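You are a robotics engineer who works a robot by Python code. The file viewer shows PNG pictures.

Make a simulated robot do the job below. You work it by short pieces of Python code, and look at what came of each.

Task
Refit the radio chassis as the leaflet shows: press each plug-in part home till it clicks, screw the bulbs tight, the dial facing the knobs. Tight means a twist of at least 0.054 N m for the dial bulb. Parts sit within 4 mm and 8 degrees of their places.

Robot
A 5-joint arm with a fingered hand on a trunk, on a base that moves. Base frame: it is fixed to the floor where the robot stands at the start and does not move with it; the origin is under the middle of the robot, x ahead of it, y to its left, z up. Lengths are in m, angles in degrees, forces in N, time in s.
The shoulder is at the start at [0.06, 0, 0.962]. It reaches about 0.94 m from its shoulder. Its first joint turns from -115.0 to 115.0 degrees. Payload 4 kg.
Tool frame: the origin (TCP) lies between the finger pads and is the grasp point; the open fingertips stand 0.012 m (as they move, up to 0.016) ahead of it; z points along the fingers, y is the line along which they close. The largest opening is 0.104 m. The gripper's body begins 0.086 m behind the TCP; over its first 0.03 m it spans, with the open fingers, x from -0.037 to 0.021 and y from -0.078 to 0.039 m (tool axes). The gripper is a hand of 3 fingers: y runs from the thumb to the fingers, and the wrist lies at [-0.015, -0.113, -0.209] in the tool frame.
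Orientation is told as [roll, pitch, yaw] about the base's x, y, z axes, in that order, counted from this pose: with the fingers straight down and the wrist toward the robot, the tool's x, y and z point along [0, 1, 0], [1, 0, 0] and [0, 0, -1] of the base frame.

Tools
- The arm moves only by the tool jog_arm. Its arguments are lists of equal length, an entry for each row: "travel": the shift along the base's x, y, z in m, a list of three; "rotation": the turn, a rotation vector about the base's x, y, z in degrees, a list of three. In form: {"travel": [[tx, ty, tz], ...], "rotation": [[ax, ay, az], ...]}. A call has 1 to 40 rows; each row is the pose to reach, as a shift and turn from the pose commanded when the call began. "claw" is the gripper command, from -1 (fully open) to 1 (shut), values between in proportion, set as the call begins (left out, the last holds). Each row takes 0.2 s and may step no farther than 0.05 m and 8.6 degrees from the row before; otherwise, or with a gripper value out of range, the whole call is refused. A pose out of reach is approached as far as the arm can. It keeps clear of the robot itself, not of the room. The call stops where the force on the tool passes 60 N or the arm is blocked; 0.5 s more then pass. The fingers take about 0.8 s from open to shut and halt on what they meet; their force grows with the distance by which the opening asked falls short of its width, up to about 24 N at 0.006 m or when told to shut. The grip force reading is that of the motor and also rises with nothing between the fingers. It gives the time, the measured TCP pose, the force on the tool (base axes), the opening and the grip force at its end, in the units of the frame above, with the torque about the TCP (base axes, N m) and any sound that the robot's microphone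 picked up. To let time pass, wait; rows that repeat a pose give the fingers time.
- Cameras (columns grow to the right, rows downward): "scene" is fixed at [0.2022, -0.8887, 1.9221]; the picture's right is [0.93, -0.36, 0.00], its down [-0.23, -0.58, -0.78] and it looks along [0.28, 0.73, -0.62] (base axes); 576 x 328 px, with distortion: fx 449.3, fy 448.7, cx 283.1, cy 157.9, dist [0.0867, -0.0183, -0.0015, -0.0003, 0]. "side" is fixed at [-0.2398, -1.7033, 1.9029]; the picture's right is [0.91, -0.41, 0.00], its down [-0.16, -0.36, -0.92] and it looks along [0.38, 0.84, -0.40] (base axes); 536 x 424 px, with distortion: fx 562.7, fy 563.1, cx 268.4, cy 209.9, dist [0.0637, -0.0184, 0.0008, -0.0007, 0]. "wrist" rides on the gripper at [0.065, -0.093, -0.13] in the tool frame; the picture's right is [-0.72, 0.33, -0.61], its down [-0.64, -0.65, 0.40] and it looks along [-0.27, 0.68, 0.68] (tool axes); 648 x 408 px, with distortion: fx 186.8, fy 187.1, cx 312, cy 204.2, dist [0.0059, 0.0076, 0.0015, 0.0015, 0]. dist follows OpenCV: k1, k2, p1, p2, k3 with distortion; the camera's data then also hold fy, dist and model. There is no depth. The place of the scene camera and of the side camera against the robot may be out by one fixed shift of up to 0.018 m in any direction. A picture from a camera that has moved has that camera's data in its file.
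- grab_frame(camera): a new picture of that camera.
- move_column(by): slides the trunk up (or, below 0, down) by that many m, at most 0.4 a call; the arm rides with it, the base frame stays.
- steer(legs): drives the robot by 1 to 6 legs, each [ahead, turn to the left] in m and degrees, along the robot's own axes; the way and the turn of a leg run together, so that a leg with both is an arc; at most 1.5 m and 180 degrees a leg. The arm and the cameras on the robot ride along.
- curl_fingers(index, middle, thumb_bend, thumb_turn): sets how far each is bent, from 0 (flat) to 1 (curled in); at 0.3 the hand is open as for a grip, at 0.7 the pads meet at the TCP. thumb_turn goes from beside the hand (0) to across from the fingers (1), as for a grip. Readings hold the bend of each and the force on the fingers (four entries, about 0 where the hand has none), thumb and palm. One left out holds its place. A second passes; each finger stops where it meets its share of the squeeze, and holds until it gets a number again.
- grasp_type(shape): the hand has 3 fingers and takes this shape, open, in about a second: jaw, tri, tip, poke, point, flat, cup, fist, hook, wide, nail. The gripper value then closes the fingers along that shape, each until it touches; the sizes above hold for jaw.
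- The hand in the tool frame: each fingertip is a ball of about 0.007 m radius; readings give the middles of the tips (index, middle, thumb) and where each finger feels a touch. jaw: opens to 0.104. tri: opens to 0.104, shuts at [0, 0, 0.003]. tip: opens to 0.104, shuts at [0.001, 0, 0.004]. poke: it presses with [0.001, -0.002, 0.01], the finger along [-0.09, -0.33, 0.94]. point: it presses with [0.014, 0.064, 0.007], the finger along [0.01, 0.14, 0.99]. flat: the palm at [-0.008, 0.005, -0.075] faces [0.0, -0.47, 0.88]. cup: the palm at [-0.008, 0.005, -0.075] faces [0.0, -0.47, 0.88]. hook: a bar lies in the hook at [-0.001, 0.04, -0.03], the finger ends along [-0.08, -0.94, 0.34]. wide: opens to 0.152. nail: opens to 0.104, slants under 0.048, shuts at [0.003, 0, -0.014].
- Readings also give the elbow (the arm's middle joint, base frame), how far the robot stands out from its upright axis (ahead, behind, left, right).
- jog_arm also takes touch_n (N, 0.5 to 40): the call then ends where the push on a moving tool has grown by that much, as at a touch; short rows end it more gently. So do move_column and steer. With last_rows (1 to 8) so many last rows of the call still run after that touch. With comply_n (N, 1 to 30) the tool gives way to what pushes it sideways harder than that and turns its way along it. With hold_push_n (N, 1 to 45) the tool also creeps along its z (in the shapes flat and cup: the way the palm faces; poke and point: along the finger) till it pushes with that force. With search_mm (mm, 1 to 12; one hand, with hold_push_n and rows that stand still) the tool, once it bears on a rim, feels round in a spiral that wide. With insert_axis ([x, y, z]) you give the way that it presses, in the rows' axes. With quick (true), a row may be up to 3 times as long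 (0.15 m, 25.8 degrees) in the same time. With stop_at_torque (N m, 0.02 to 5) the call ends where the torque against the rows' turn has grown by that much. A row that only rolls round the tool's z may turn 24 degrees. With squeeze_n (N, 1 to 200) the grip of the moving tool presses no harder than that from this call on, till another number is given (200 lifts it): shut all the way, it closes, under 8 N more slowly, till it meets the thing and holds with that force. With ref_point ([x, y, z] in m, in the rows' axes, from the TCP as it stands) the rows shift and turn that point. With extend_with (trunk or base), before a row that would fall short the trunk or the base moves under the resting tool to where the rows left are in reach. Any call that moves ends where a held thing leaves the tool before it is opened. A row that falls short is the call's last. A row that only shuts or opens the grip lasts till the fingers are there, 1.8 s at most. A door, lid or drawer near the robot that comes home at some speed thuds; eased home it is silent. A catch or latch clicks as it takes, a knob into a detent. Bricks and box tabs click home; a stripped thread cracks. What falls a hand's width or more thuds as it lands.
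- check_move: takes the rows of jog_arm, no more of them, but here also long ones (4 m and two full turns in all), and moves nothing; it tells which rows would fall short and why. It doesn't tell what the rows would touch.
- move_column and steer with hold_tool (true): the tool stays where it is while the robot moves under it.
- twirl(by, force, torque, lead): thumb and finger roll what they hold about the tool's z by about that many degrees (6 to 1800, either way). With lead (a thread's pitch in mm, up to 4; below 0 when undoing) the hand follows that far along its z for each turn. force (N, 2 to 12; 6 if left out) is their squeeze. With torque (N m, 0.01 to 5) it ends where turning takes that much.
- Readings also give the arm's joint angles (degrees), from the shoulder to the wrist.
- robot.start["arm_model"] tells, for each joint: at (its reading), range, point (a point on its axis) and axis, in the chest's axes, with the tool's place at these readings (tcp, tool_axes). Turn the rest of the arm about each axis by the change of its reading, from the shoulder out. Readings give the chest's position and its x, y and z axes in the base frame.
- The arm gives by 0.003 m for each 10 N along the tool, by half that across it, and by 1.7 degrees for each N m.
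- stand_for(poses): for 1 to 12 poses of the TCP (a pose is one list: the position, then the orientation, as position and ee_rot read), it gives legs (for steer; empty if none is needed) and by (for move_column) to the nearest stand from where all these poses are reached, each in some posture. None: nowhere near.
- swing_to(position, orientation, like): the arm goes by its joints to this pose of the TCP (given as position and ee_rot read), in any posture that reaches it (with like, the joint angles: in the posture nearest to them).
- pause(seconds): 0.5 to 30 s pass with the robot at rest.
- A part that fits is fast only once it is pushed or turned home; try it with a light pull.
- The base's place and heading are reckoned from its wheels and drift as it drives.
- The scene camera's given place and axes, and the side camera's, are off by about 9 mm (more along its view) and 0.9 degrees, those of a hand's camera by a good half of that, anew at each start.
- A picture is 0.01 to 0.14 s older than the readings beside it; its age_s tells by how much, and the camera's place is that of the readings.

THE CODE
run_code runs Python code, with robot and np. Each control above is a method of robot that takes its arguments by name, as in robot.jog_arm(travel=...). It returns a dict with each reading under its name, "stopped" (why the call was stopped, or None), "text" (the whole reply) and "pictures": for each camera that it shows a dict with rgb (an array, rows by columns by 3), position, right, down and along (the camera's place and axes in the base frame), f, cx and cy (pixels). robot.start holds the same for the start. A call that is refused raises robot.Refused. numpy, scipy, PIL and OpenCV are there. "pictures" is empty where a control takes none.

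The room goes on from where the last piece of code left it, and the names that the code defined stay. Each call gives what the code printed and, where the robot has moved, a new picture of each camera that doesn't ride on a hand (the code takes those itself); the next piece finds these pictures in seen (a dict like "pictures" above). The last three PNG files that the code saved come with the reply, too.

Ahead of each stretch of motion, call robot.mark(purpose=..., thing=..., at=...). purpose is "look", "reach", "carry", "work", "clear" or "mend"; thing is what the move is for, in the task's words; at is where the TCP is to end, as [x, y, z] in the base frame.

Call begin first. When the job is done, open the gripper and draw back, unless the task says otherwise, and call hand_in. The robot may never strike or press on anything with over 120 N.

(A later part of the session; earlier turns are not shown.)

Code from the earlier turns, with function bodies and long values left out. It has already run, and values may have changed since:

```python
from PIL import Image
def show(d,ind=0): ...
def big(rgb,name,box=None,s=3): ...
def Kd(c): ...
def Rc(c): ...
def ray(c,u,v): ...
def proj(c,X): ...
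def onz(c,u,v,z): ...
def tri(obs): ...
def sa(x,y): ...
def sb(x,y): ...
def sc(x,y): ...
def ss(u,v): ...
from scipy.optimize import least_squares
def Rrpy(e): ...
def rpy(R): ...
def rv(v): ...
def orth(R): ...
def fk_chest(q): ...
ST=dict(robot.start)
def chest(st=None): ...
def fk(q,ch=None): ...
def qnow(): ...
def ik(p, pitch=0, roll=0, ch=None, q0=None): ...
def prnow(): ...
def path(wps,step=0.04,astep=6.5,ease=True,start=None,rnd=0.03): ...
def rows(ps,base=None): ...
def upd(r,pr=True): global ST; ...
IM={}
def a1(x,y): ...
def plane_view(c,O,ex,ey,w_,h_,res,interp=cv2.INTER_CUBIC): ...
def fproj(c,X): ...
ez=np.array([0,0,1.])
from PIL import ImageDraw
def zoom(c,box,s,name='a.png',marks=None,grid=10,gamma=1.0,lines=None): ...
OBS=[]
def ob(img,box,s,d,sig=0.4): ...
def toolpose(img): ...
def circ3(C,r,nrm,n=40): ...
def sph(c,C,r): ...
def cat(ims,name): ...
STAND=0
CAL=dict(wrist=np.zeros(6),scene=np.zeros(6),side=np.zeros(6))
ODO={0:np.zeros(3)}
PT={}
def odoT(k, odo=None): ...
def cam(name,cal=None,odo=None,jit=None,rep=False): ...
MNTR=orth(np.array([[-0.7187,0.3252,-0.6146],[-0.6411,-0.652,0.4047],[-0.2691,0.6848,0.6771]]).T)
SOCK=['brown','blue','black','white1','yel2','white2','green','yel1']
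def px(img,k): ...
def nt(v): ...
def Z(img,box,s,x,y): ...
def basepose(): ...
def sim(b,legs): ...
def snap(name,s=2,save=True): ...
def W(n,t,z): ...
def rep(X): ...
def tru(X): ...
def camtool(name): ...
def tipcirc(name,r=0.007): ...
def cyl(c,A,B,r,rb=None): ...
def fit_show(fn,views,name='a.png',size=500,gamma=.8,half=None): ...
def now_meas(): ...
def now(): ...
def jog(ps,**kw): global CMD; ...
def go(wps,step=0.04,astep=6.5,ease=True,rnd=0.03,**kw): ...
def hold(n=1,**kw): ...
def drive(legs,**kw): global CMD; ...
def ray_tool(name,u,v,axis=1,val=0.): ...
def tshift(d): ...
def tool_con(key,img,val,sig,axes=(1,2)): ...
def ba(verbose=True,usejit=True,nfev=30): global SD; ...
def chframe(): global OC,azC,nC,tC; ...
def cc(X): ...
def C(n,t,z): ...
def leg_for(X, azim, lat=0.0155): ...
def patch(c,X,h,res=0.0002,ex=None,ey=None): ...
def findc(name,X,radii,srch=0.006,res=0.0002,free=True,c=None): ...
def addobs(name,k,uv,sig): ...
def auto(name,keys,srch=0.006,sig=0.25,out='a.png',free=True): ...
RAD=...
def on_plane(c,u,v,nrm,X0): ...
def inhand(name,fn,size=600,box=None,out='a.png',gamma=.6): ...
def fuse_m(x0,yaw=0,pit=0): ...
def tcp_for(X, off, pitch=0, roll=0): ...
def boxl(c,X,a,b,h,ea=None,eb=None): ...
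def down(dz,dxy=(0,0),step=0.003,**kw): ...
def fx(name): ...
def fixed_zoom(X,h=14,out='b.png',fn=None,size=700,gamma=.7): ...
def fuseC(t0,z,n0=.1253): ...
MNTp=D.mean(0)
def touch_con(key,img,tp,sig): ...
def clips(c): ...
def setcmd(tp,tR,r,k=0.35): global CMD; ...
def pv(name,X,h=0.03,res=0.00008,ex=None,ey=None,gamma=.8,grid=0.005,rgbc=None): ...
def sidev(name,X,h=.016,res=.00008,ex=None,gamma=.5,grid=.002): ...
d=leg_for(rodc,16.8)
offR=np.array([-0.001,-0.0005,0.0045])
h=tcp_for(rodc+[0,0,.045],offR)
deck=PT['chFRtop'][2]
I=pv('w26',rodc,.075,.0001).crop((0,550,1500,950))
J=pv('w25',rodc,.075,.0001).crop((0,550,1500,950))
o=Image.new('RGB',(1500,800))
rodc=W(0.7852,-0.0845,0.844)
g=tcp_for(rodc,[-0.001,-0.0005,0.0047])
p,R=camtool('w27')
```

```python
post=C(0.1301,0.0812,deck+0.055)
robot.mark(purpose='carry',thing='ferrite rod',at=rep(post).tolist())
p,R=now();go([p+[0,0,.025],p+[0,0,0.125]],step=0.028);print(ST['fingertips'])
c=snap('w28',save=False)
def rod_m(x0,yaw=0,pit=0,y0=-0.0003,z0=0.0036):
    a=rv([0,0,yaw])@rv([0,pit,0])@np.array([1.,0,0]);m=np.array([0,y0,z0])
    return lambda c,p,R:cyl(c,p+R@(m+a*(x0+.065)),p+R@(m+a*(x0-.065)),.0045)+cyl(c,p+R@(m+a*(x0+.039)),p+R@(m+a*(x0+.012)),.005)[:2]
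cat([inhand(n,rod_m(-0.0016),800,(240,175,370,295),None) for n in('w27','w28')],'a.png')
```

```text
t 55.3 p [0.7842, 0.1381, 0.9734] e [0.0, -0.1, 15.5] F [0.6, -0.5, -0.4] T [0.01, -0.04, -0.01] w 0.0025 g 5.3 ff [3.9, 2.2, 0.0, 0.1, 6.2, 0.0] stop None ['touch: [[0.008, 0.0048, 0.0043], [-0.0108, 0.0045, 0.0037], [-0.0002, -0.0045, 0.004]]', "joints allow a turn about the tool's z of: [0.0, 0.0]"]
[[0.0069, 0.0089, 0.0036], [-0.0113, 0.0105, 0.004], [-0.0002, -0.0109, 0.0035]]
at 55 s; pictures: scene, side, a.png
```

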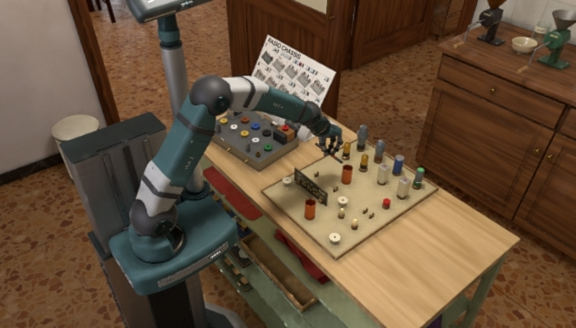

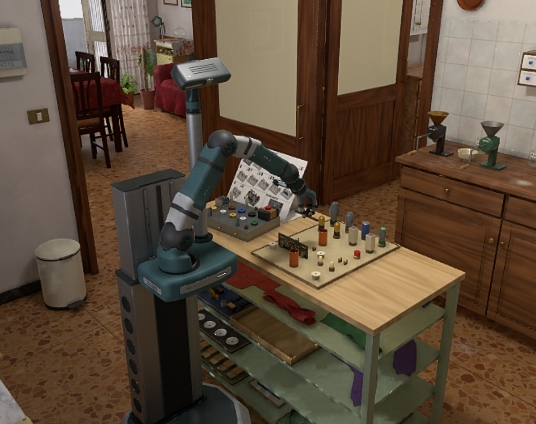

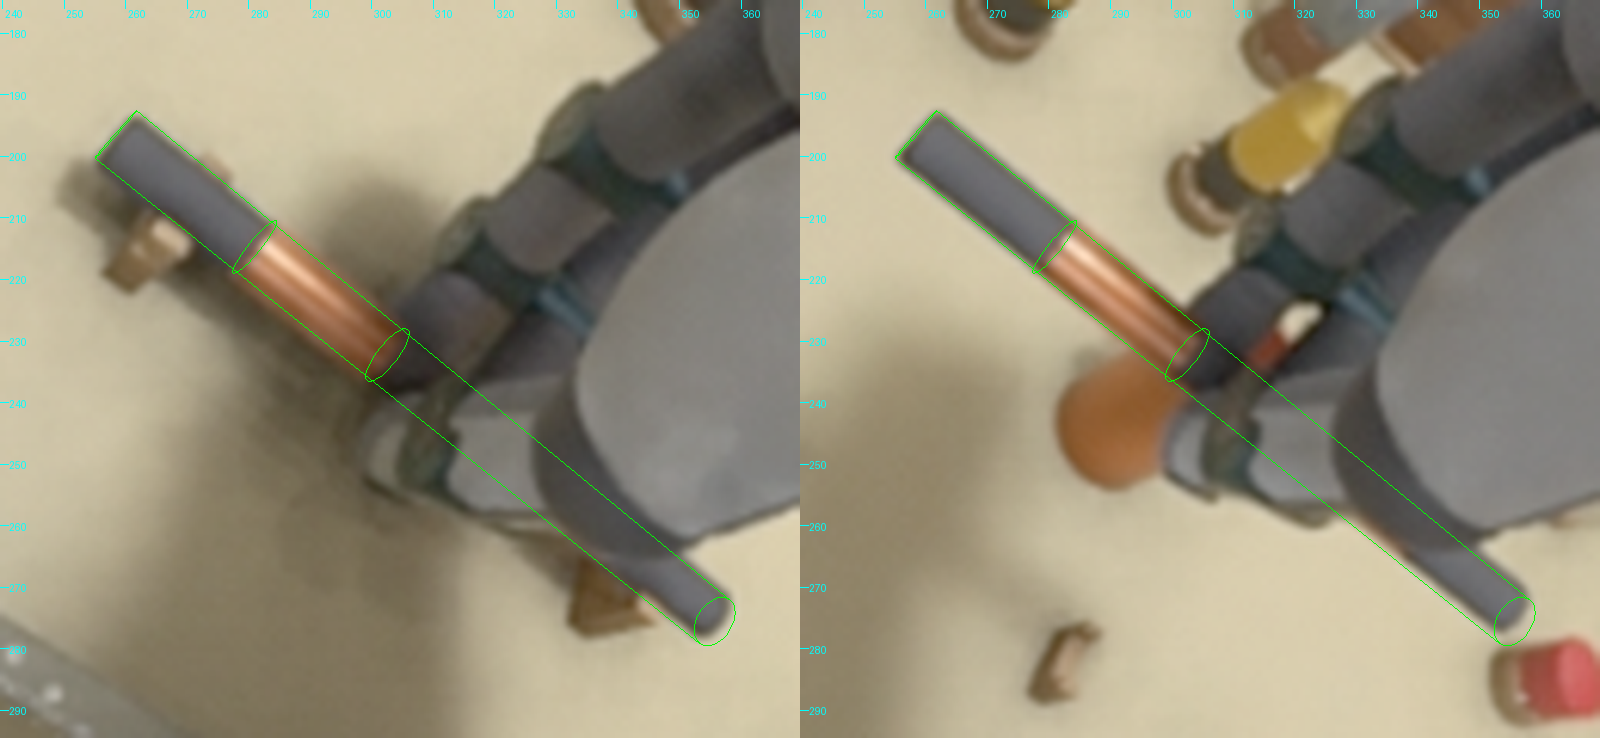

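```python
d=leg_for(post,24.8);print(d)
drive([(d,0)])
c=snap('w29',save=False)
def visible(name,keys,margin=25):
    c=cam(name);out=[]
    for k in keys:
        u,v=fproj(c,PT[k])[0]
        if not(margin<u<648-margin and margin<v<408-margin): continue
        if u>275 and v>150: continue
        if u>350: continue
        out.append(k)
    return out
ks=visible('w29',SOCK);print(ks)
auto('w29',ks,srch=.009,out='b.png');ba();chframe();deck=PT['chFRtop'][2]
big(IM['w29']['rgb'],'a.png',None,2)
```

```text
-0.3741555245724022
t 57.9 p [0.6836, 0.4961, 0.9741] e [0.0, -0.2, 15.3] F [0.0, 0.1, -0.2] T [-0.01, 0.0, 0.03] w 0.003 g 5.0 ff [4.3, 1.9, 0.0, 0.0, 6.4, 0.0] stop None ['touch: [[0.0057, 0.0051, 0.004], [-0.0113, 0.0048, 0.0037], [0.0011, -0.005, 0.0043]]']
base [  0.0726   0.3751 -74.467 ] [0.0748, 0.375, -74.6]
['brown', 'blue', 'white1', 'yel2', 'yel1']
brown d(mm) [0.7 0.5] r [ 4.  18.2] [195.8 251.6]
blue d(mm) [0.1 0.5] r [ 3.7 17.7] [248.7 275.4]
white1 d(mm) [0.4 1.3] r [ 4.  13.6] [154.5 329.4]
yel2 d(mm) [0.5 1.4] r [ 3.9 15.5] [225.6 348.2]
yel1 d(mm) [1.2 1. ] r [ 4.2 15.2] [ 55.1 305.9]
cost 61.5 566 261 wrist [-0.0028  0.0008 -0.0101 -0.1306 -0.2238  0.2647] [0.0008 0.0008 0.0011 0.119  0.0894 0.0977]
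odo [-0.0128 -0.005   1.4181] [0.0011 0.002  0.1846]
at 58 s; pictures: scene, side, b.png, a.png
```

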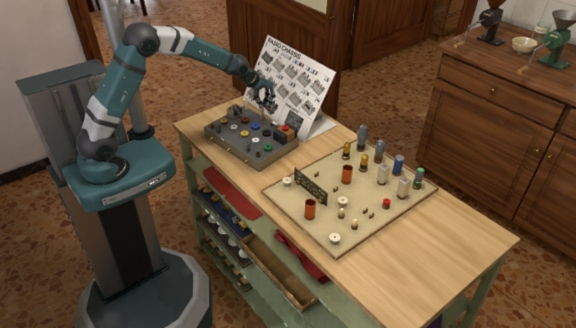

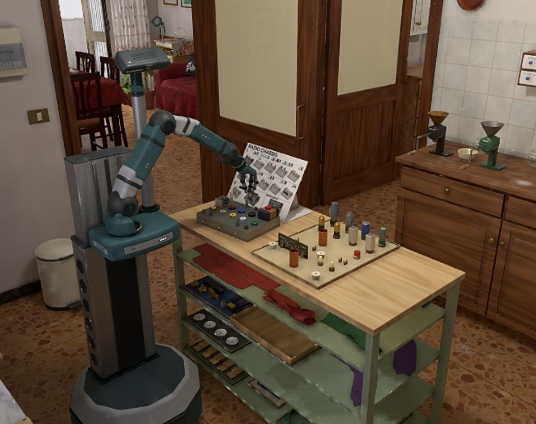

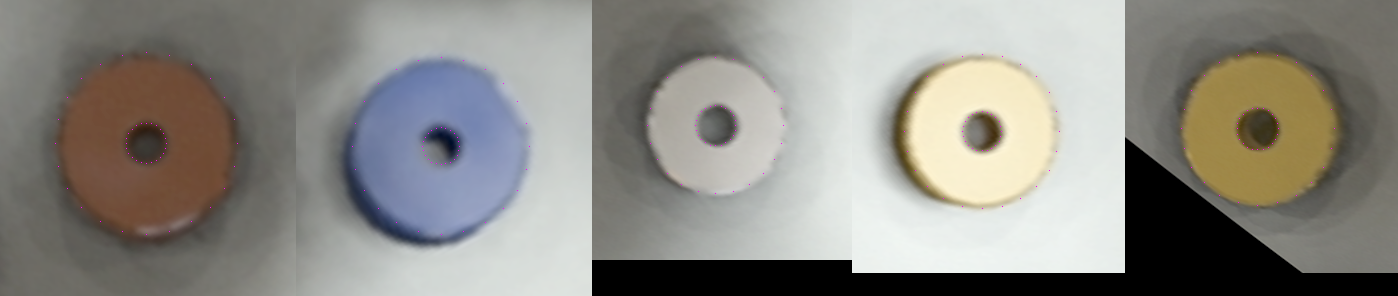

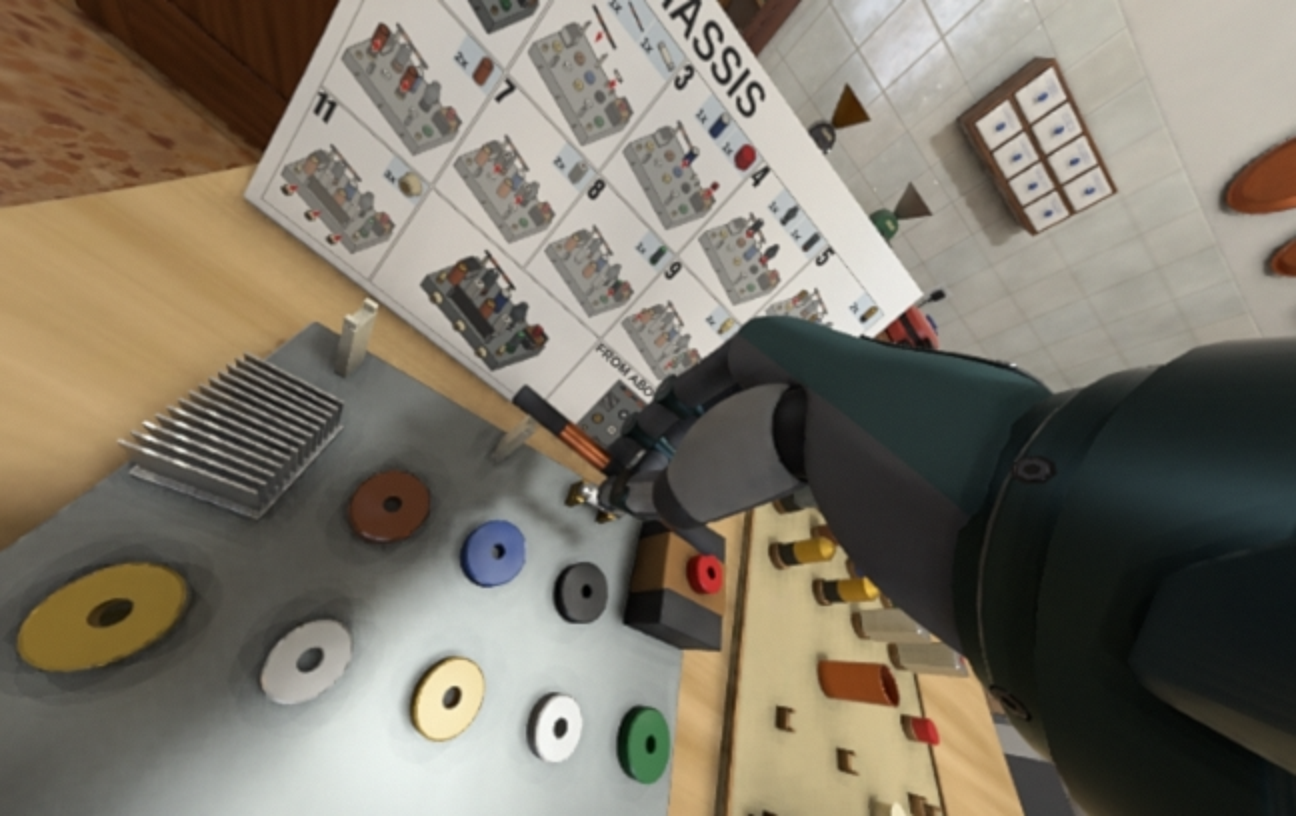

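```python
auto('w29',['black','white2','green'],srch=.003,out=None);ba();chframe();deck=PT['chFRtop'][2]
post=(PT['pLN']+PT['pLF']+PT['pRN']+PT['pRF'])/4;print(cc(post))
offR=np.array([-0.0012,0.0,0.0038])
h=tcp_for(post+[0,0,.013],offR)
robot.mark(purpose='carry',thing='ferrite rod',at=tcp_for(post,offR).tolist())
go([np.r_[h[:2],0.968],h],step=0.025,rnd=0.02)
c=snap('w30',save=False)
auto('w30',['brown','blue','black'],srch=.003,out=None);ba(False);chframe()
def toolnow(name):
    # tool pose from the fitted camera (includes the picture's own correction)
    c=cam(name);d=CAL['wrist'];Rn=Rc(c)@rv(d[3:]).T;pn=c['position']-Rn@d[:3];R=Rn@MNTR.T;return pn-R@MNTp,R
p,R=toolnow('w30');print(cc(p+R@offR),rpy(R),azC,cc(post),ST['fingertips'])
c=cam('w30')
zoom(c,(230,170,380,300),10,'a.png',gamma=.7,marks=fproj(c,np.array([PT[k] for k in('pLN','pLF','pRN','pRF')])),lines=rod_m(-0.0012)(c,p,R));
```

```text
black d(mm) [-0.6  0.3] r [ 3.1 17.5] [292.6 295.2]
white2 d(mm) [-0.2  0.7] r [ 3.7 13.4] [279.6 363.4]
green d(mm) [-0.5  1.5] r [ 3.5 16.8] [324.6 371.7]
cost 65.4 572 261 wrist [-0.0028  0.0008 -0.0101 -0.1343 -0.2067  0.2443] [0.0008 0.0008 0.0011 0.1191 0.0898 0.0979]
odo [-0.0129 -0.005   1.4183] [0.001  0.0016 0.1324]
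[0.1297 0.081  0.9247]
t 59.8 p [0.6769, 0.5942, 0.9389] e [0.1, 0.1, 23.8] F [0.3, -0.2, 0.3] T [-0.03, -0.02, 0.01] w 0.0031 g 4.9 ff [4.5, 2.1, 0.1, 0.0, 6.4, 0.1] stop None ['touch: [[0.0064, 0.0052, 0.0035], [-0.0094, 0.0045, 0.0038], [0.0012, -0.0051, 0.0036]]', "joints allow a turn about the tool's z of: [0.0, 0.0]"]
brown d(mm) [-1.3  1.1] r [ 3.7 17.7] [265.6 313.6]
blue d(mm) [-1.5  1.4] r [ 3.4 17.8] [312.1 342.6]
black d(mm) [-1.7  1.7] r [ 3.6 17.6] [353.  368.4]
[0.1296 0.0816 0.9355] [ 0.1764  0.2929 25.1472] 25.639051336108928 [0.1299 0.0808 0.9247] [[0.0063, 0.0096, 0.0043], [-0.0113, 0.0105, 0.004], [0.0016, -0.0117, 0.0031]]
at 60 s; pictures: scene, side, a.png
```

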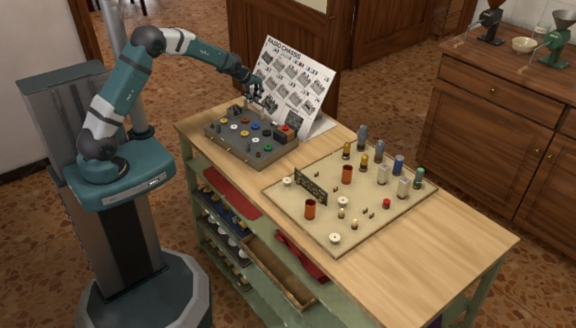

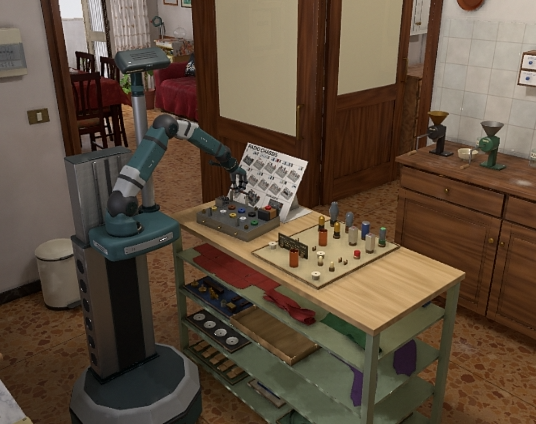

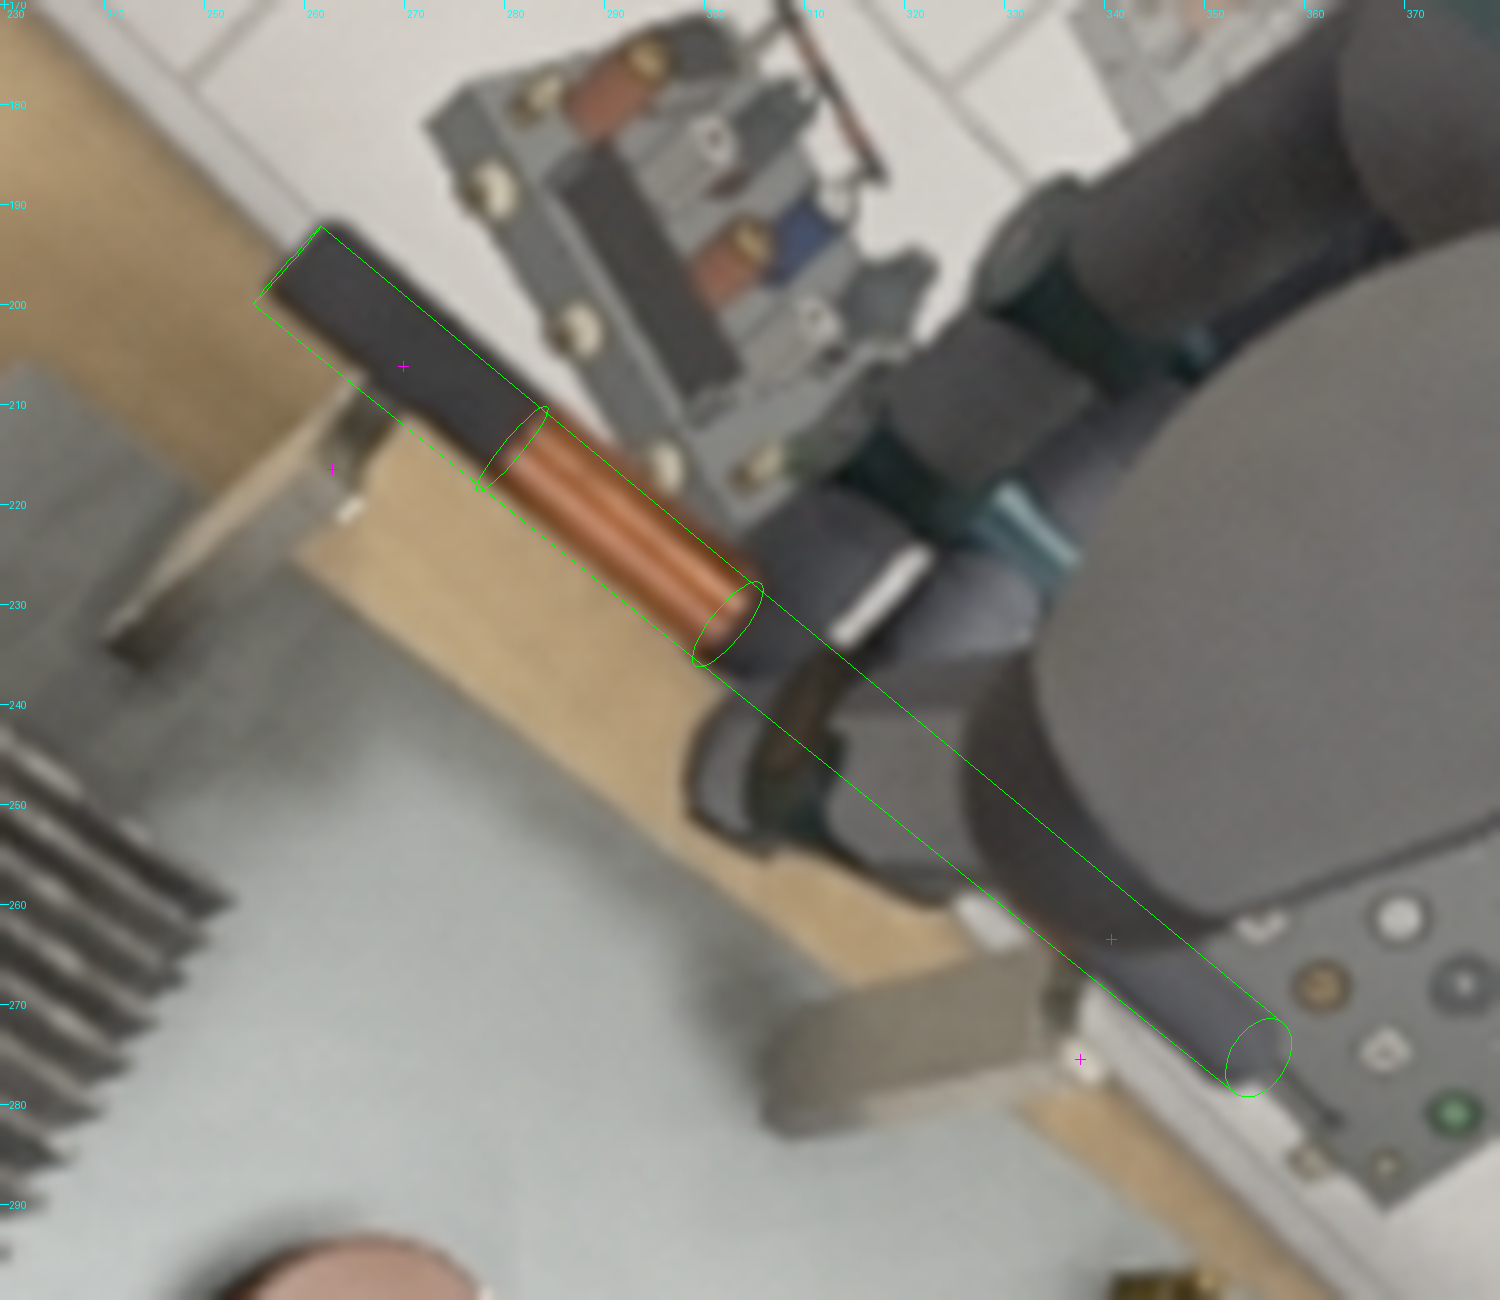

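```python
robot.mark(purpose='work',thing='ferrite rod',at=tcp_for(post,offR).tolist())
r=down(0.017,(-nC*0.0005-tC*0.0007)[:2],touch_n=3)
c=snap('w31',save=False);p,R=camtool('w31');print(cc(p+R@offR),cc(tru(ST['position'])+R@offR),ST['fingertips'])
c=cam('w31')
zoom(c,(230,170,380,300),8,'a.png',gamma=.7,lines=rod_m(-0.0012)(c,p,R));
```

```text
t 61.6 p [0.6774, 0.592, 0.9277] e [0.0, 0.1, 23.8] F [-1.6, -1.9, 1.8] T [-0.01, 0.03, 0.03] w 0.0033 g 5.2 ff [4.0, 1.9, 0.0, 0.1, 7.2, 0.1] stop stopped in row 6: the force on the tool changed by as much as was asked; the commanded pose now lies on the row's line, as far along as the tool got ['touch: [[0.0059, 0.0043, 0.004], [-0.0106, 0.0032, 0.0046], [0.0019, -0.0063, 0.0039]]', "joints allow a turn about the tool's z of: [0.0, 0.0]", 'heard: snap', "stopped in row 6: the force on the tool changed by as much as was asked; the commanded pose now lies on the row's line, as far along as the tool got"]
[0.1289 0.0797 0.925 ] [0.1299 0.079  0.9239] [[0.0064, 0.009, 0.0033], [-0.0113, 0.0105, 0.004], [0.0015, -0.0112, 0.004]]
at 62 s; pictures: scene, side, a.png
```

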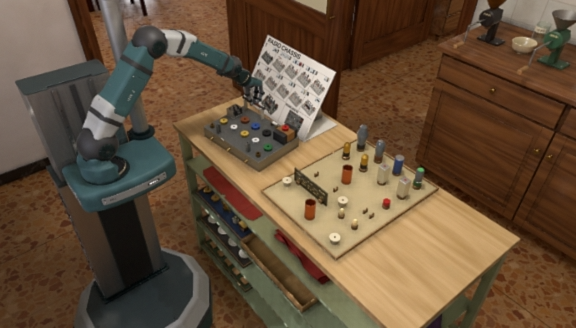

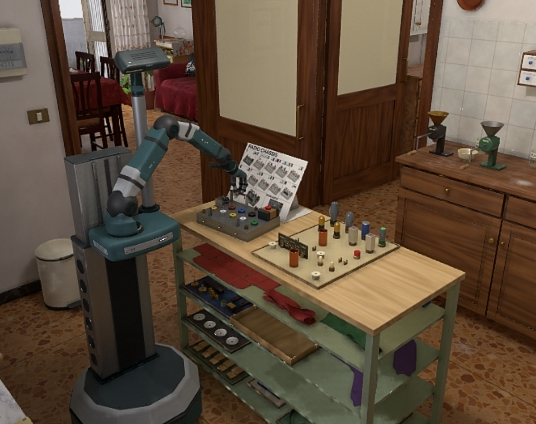

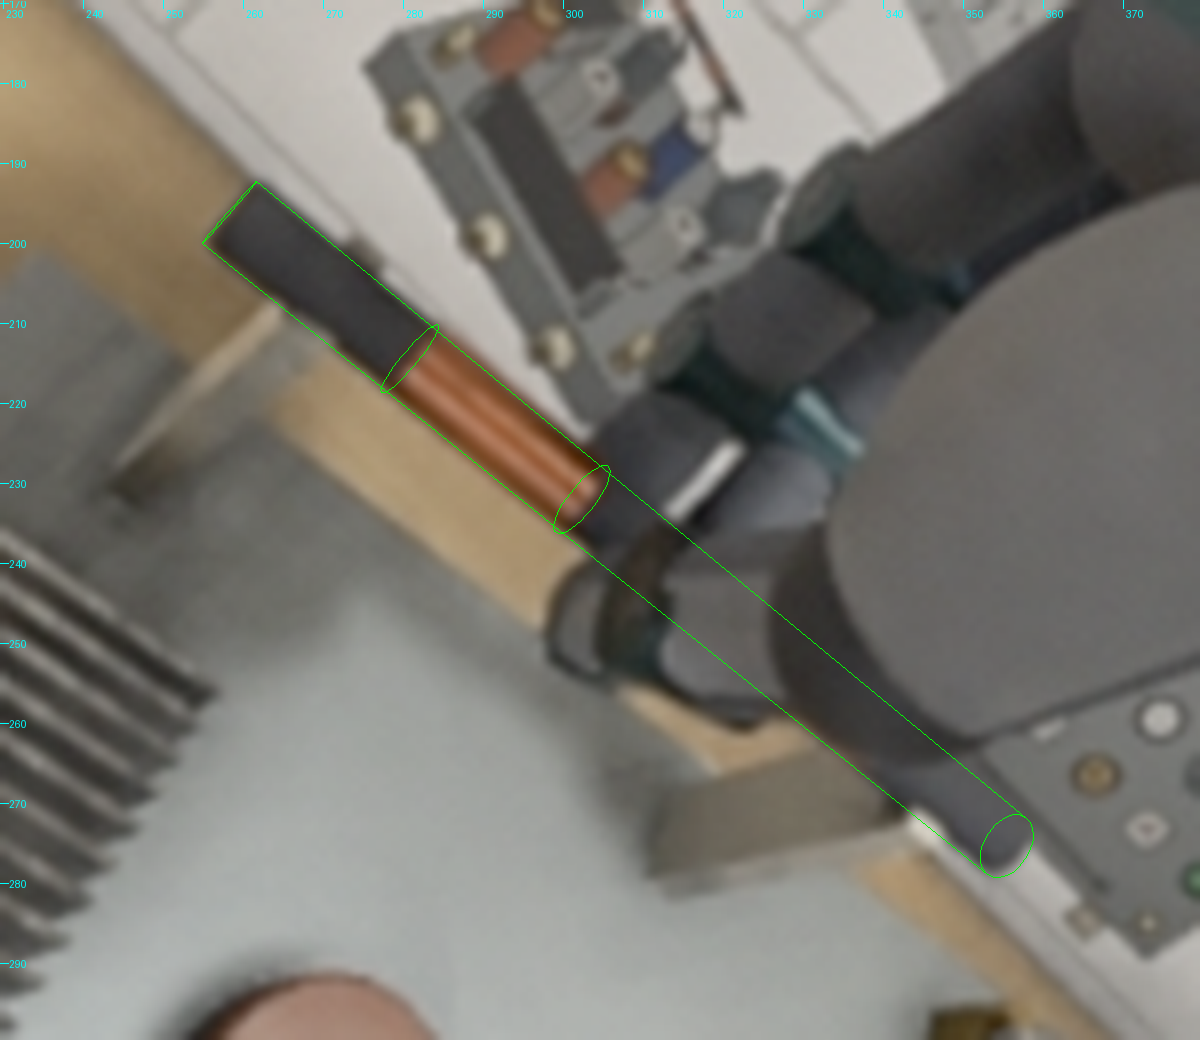

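```python
def pull(d=0.003,ax=None):
    p,R=now();ax=ez if ax is None else ax
    return jog([(p+ax*d*.5,R),(p+ax*d,R),(p+ax*d,R),(p+ax*d,R)])
pull(0.003)
p,R=now()
robot.mark(purpose='clear',thing='ferrite rod',at=(p+[0,0,.09]).tolist())
hold(1,claw=0.45)
go([p+[0,0,0.035],p+[0,0,0.095]-nC*0.04],step=0.03)
c=snap('w32',2.4)
```

```text
t 62.4 p [0.6764, 0.5921, 0.9294] e [0.0, 0.2, 23.8] F [-1.6, 0.5, -3.9] T [-0.04, -0.05, 0.0] w 0.0029 g 5.1 ff [3.4, 1.5, 0.0, 0.0, 6.3, 0.1] stop None ['mean force: [-1.18, -0.77, -4.57]', 'touch: [[0.0065, 0.0047, 0.004], [-0.0092, 0.0039, 0.004], [0.0007, -0.0057, 0.0037]]', "joints allow a turn about the tool's z of: [0.0, 0.0]"]
t 64.7 p [0.6776, 0.5919, 0.9293] e [0.0, 0.1, 23.8] F [1.4, 0.1, -0.5] T [0.02, -0.01, -0.02] w 0.0263 g 0.1 ff [0.0, 0.1, 0.0, 0.1, 0.0, 0.1] stop None ['mean force: [-0.5, -0.12, 0.09]', "joints allow a turn about the tool's z of: [0.0, 0.0]"]
t 66.1 p [0.641, 0.5743, 1.0261] e [0.0, 0.0, 23.7] F [1.1, 0.5, 0.2] T [0.0, 0.03, 0.0] w 0.0261 g 0.1 ff [0.1, 0.0, 0.0, 0.0, 0.0, 0.1] stop None ["joints allow a turn about the tool's z of: [0.0, 0.0]"]
at 66 s; pictures: scene, side, w32.png
```

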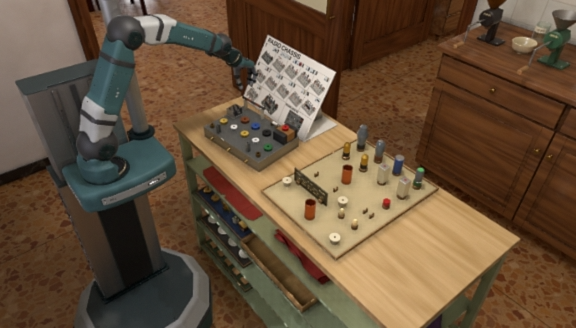

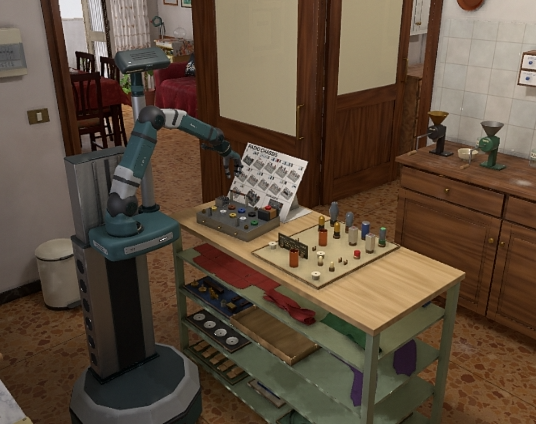

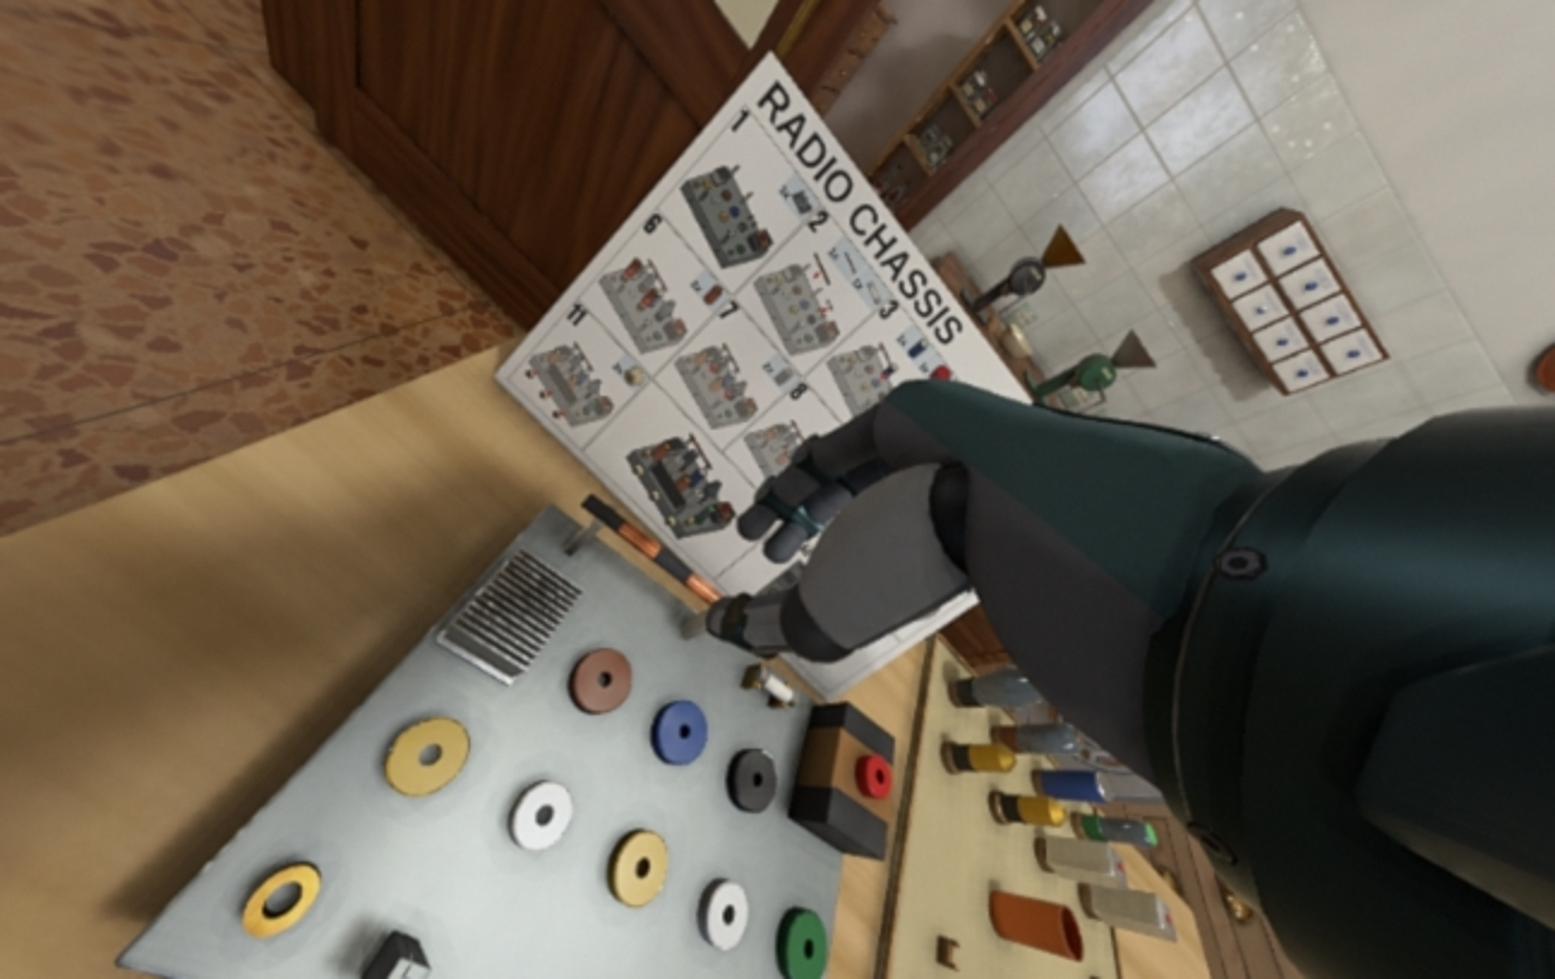

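```python
RAD['bh1']=RAD['bh2']=(.0058,.0098)
auto('w32',SOCK[:-2]+['yel1','bh1'],srch=.003,out=None);ba();chframe();deck=PT['chFRtop'][2]
for k in('cap','eye','if1','if2','redplug','sh1','sh2','bulb1','bulb2','knob1','knob2','knob3','trayFL'): print(k,nt(PT[k]),SD[3][k])
def prof(name,X,w_=0.03,z0=0.82,z1=0.945,res=0.00016,gamma=.8,c=None):
    c=c or cam(name);v=np.array(X)-c['position'];v[2]=0;v/=np.linalg.norm(v);ex=np.array([v[1],-v[0],0])
    O=np.array([X[0],X[1],z1])-ex*w_;im=plane_view(c,O,ex,-ez,2*w_+1e-7,z1-z0+1e-7,res)
    I=Image.fromarray((255*(im/255.)**gamma).astype(np.uint8));d=ImageDraw.Draw(I)
    for z in np.arange(np.ceil(z0*100)/100,z1,.01):
        y=(z1-z)/res;d.text((0,y-5),'%.2f'%z,fill=(0,255,255))
        for x in np.arange(-.02,.0201,.005): xx=(x+w_)/res;d.ellipse([xx-1,y-1,xx+1,y+1],fill=(255,0,255) if abs(x)<1e-6 else (0,255,255))
    d.text((60,0),name+' az%.0f'%(np.degrees(np.arctan2(v[1],v[0]))-16.9),fill=(255,255,0))
    return I
G=dict(tubeK=W(1.03,-.03,.9),tubeB=W(1.03,-.12,.9),y1=W(.94,-.03,.9),y2=W(.94,-.12,.9))
cat([prof(n,G[k],res=.0003) for k in G for n in('w4','w26')],'a.png')
```

```text
brown d(mm) [ 1.  -0.5] r [ 3.6 17.7] [251.6 282.7]
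blue d(mm) [ 1.  -0.7] r [ 2.9 18. ] [284.6 304.5]
black d(mm) [ 1.  -0.7] r [ 2.9 18.2] [314.9 324.5]
white1 d(mm) [ 0.9 -0.7] r [ 3.9 13.3] [226.3 339.2]
yel2 d(mm) [ 1.3 -0.9] r [ 3.5 15.7] [267.4 361.2]
white2 d(mm) [ 1.4 -1.1] r [ 3.5 13.8] [303.  380.7]
yel1 d(mm) [ 0.8 -0.4] r [ 4.1 15.7] [179.1 314.2]
bh1 d(mm) [ 0.5 -0.9] r [4.7 9. ] [117.4 374.4]
cost 70.5 606 273 wrist [-0.0028  0.0007 -0.0103 -0.1207 -0.2349  0.2177] [0.0008 0.0008 0.0011 0.1139 0.0875 0.0959]
odo [-0.0128 -0.0047  1.3862] [0.0009 0.0014 0.1174]
cap [ 1.027  -0.202   0.9036] [0.0022 0.0022 0.0013]
eye [ 1.0277 -0.2924  0.9077] [0.0022 0.0022 0.0012]
if1 [ 0.9472 -0.203   0.906 ] [0.0017 0.0019 0.0011]
if2 [ 0.9475 -0.2934  0.9062] [0.0018 0.002  0.0011]
redplug [ 0.8669 -0.2934  0.8572] [0.0017 0.0018 0.0015]
sh1 [ 0.8516 -0.1197  0.8939] [0.0015 0.0017 0.0011]
sh2 [ 0.6348 -0.1699  0.8939] [0.0014 0.0016 0.0012]
bulb1 [ 0.7165 -0.2353  0.8652] [0.0014 0.0015 0.0011]
bulb2 [ 0.7173 -0.2955  0.8651] [0.0015 0.0016 0.0012]
knob1 [ 0.673  -0.0027  0.8492] [0.0012 0.0013 0.0012]
knob2 [ 0.7598 -0.1964  0.8492] [0.0014 0.0015 0.001 ]
knob3 [ 0.627  -0.2977  0.8492] [0.0019 0.0022 0.0012]
trayFL [0.5817 0.0278 0.8254] [0.0013 0.0013 0.0016]
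at 66 s; pictures: a.png
```

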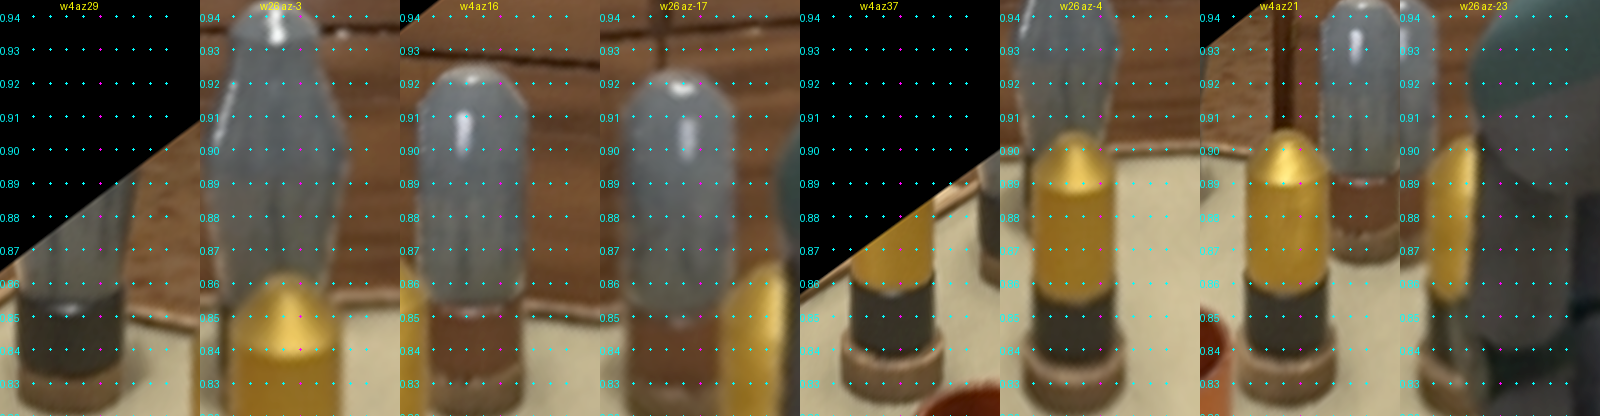

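```python
PT.update(tubeK=W(1.0262,-.023,.945),tubeB=W(1.0262,-.113,.922),y1=W(.9465,-.023,.904),y2=W(.9465,-.113,.904))
def truebase():
    b=basepose();Q,t=odoT(STAND);return np.r_[(Q@np.r_[b[:2],0]+t)[:2],b[2]+ODO[STAND][2]]
b=truebase();print(nt(np.r_[b[:2],0]),b[2]-16.9)
hd=16.9-30;tgt=W(.254,-.08,0)[:2]-0.06*np.array([np.cos(np.radians(hd)),np.sin(np.radians(hd))])
turn=hd-b[2]
s=least_squares(lambda x:sim(b,[(x[0],0),(x[1],turn)])[:2]-tgt,[.3,.1]);print(s.x,turn,nt(np.r_[tgt,0]))
robot.mark(purpose='reach',thing='blue capacitor',at=[1.04,0.105,0.89])
drive([(s.x[0],0),(s.x[1],turn)])
c=snap('w33',2);print(ST['joint angles'])
```

```text
[0.1649 0.3368 0.    ] -89.97376671640976
[0.3227 0.0775] 59.97376671640975 [ 0.202 -0.05   0.   ]
t 70.8 p [0.3123, 0.606, 1.0256] e [0.0, 0.2, 84.8] F [0.0, -0.1, 0.2] T [-0.02, 0.01, -0.03] w 0.0261 g 0.1 ff [0.0, 0.0, 0.0, 0.1, 0.1, 0.0] stop None []
base [  0.2121   0.0109 -13.2789] [0.2102, 0.0068, -13.3]
[-98.1, 23.6, 0.0, 95.8, 0.0, 23.8, -0.1]
at 71 s; pictures: scene, side, w33.png
```

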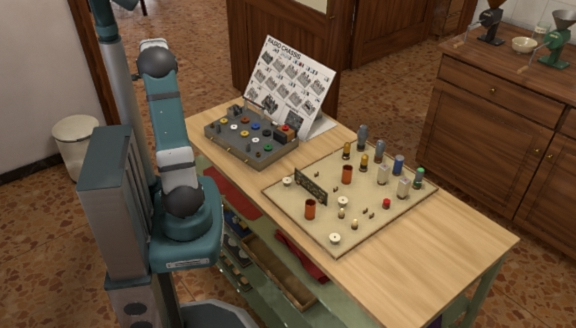

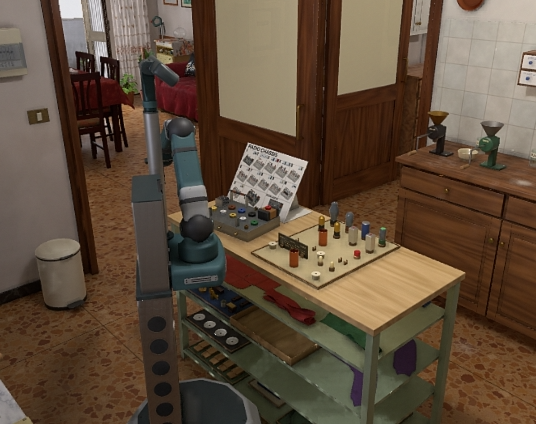

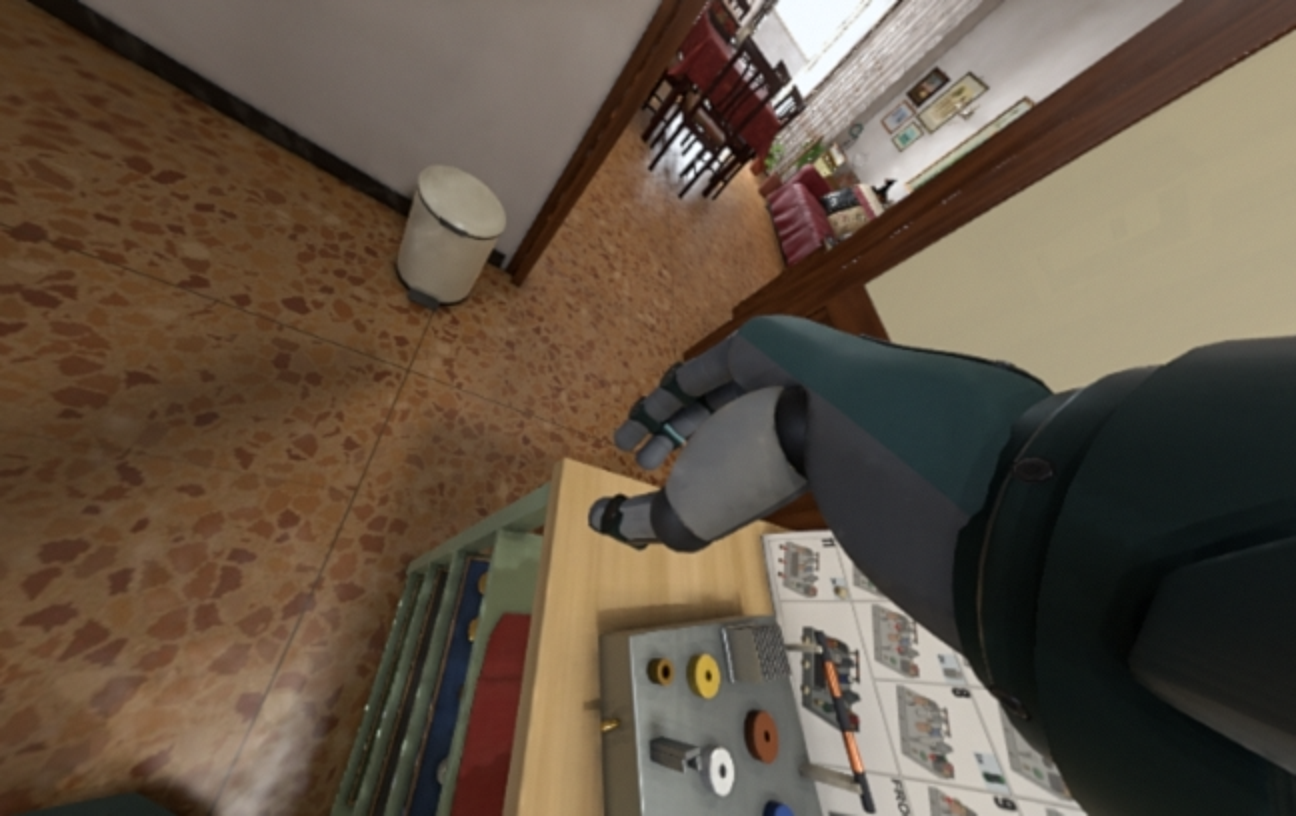

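```python
auto('w33',['yel1','brown','white1'],srch=.012,out='b.png');ba();chframe()
upd(robot.grasp_type(shape='tri'));print(ST['fingertips'])
capg=PT['cap']-[0,0,0.018]
h=tcp_for(PT['cap']+[0,0,0.03],[0,0,0.0035])
mid=rep(W(.90,-.13,1.0))
ps=path([mid,np.r_[h[:2],0.975],h]);print(len(ps),robot.check_move(**rows(ps))['text'])
go([mid,np.r_[h[:2],0.975],h],rnd=0.05,claw=0.05);print(ST['fingertips'],ST['joint angles'])
c=snap('w34',2.4)
```

```text
yel1 d(mm) [-8.8  2.6] r [ 3.1 15.6] [353.7 337.4]
brown d(mm) [-8.7  3.5] r [ 3.2 17.9] [383.  367.8]
white1 d(mm) [-8.1  2.8] r [ 3.5 14. ] [360.7 385. ]
cost 70.9 621 282 wrist [-0.0028  0.0008 -0.0103 -0.1226 -0.2351  0.2173] [0.0008 0.0008 0.0011 0.1132 0.0869 0.0956]
odo [-0.002  -0.0001  0.7131] [0.0033 0.0022 0.327 ]
t 71.7 p [0.3123, 0.606, 1.0255] e [0.0, 0.2, 84.8] F [0.0, -0.3, -1.3] T [-0.01, 0.01, 0.01] w 0.1021 g 0.2 ff [0.0, 0.0, 0.0, 0.0, 0.0, 0.0] stop None []
[[0.0095, 0.0583, 0.003], [-0.009, 0.0579, 0.0039], [0.0006, -0.0589, 0.0014]]
25 every row is in reach
fingertips at the last pose, as now bent (base frame): [[1.101, 0.11, 0.935], [1.103, 0.092, 0.934], [0.985, 0.088, 0.936]]
t 77.3 p [1.0432, 0.0929, 0.9381] e [-0.1, -0.2, 6.2] F [0.5, 0.5, -0.1] T [-0.01, 0.01, -0.03] w 0.0495 g 0.0 ff [0.0, 0.0, 0.0, 0.1, 0.0, 0.1] stop None ["joints allow a turn about the tool's z of: [0.0, 0.0]"]
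[[0.009, 0.0307, 0.0039], [-0.0092, 0.0326, 0.0046], [0.0001, -0.033, 0.0028]] [-19.3, 60.6, 0.0, 46.5, 0.0, 35.7, -0.2]
at 77 s; pictures: scene, side, b.png, w34.png
```

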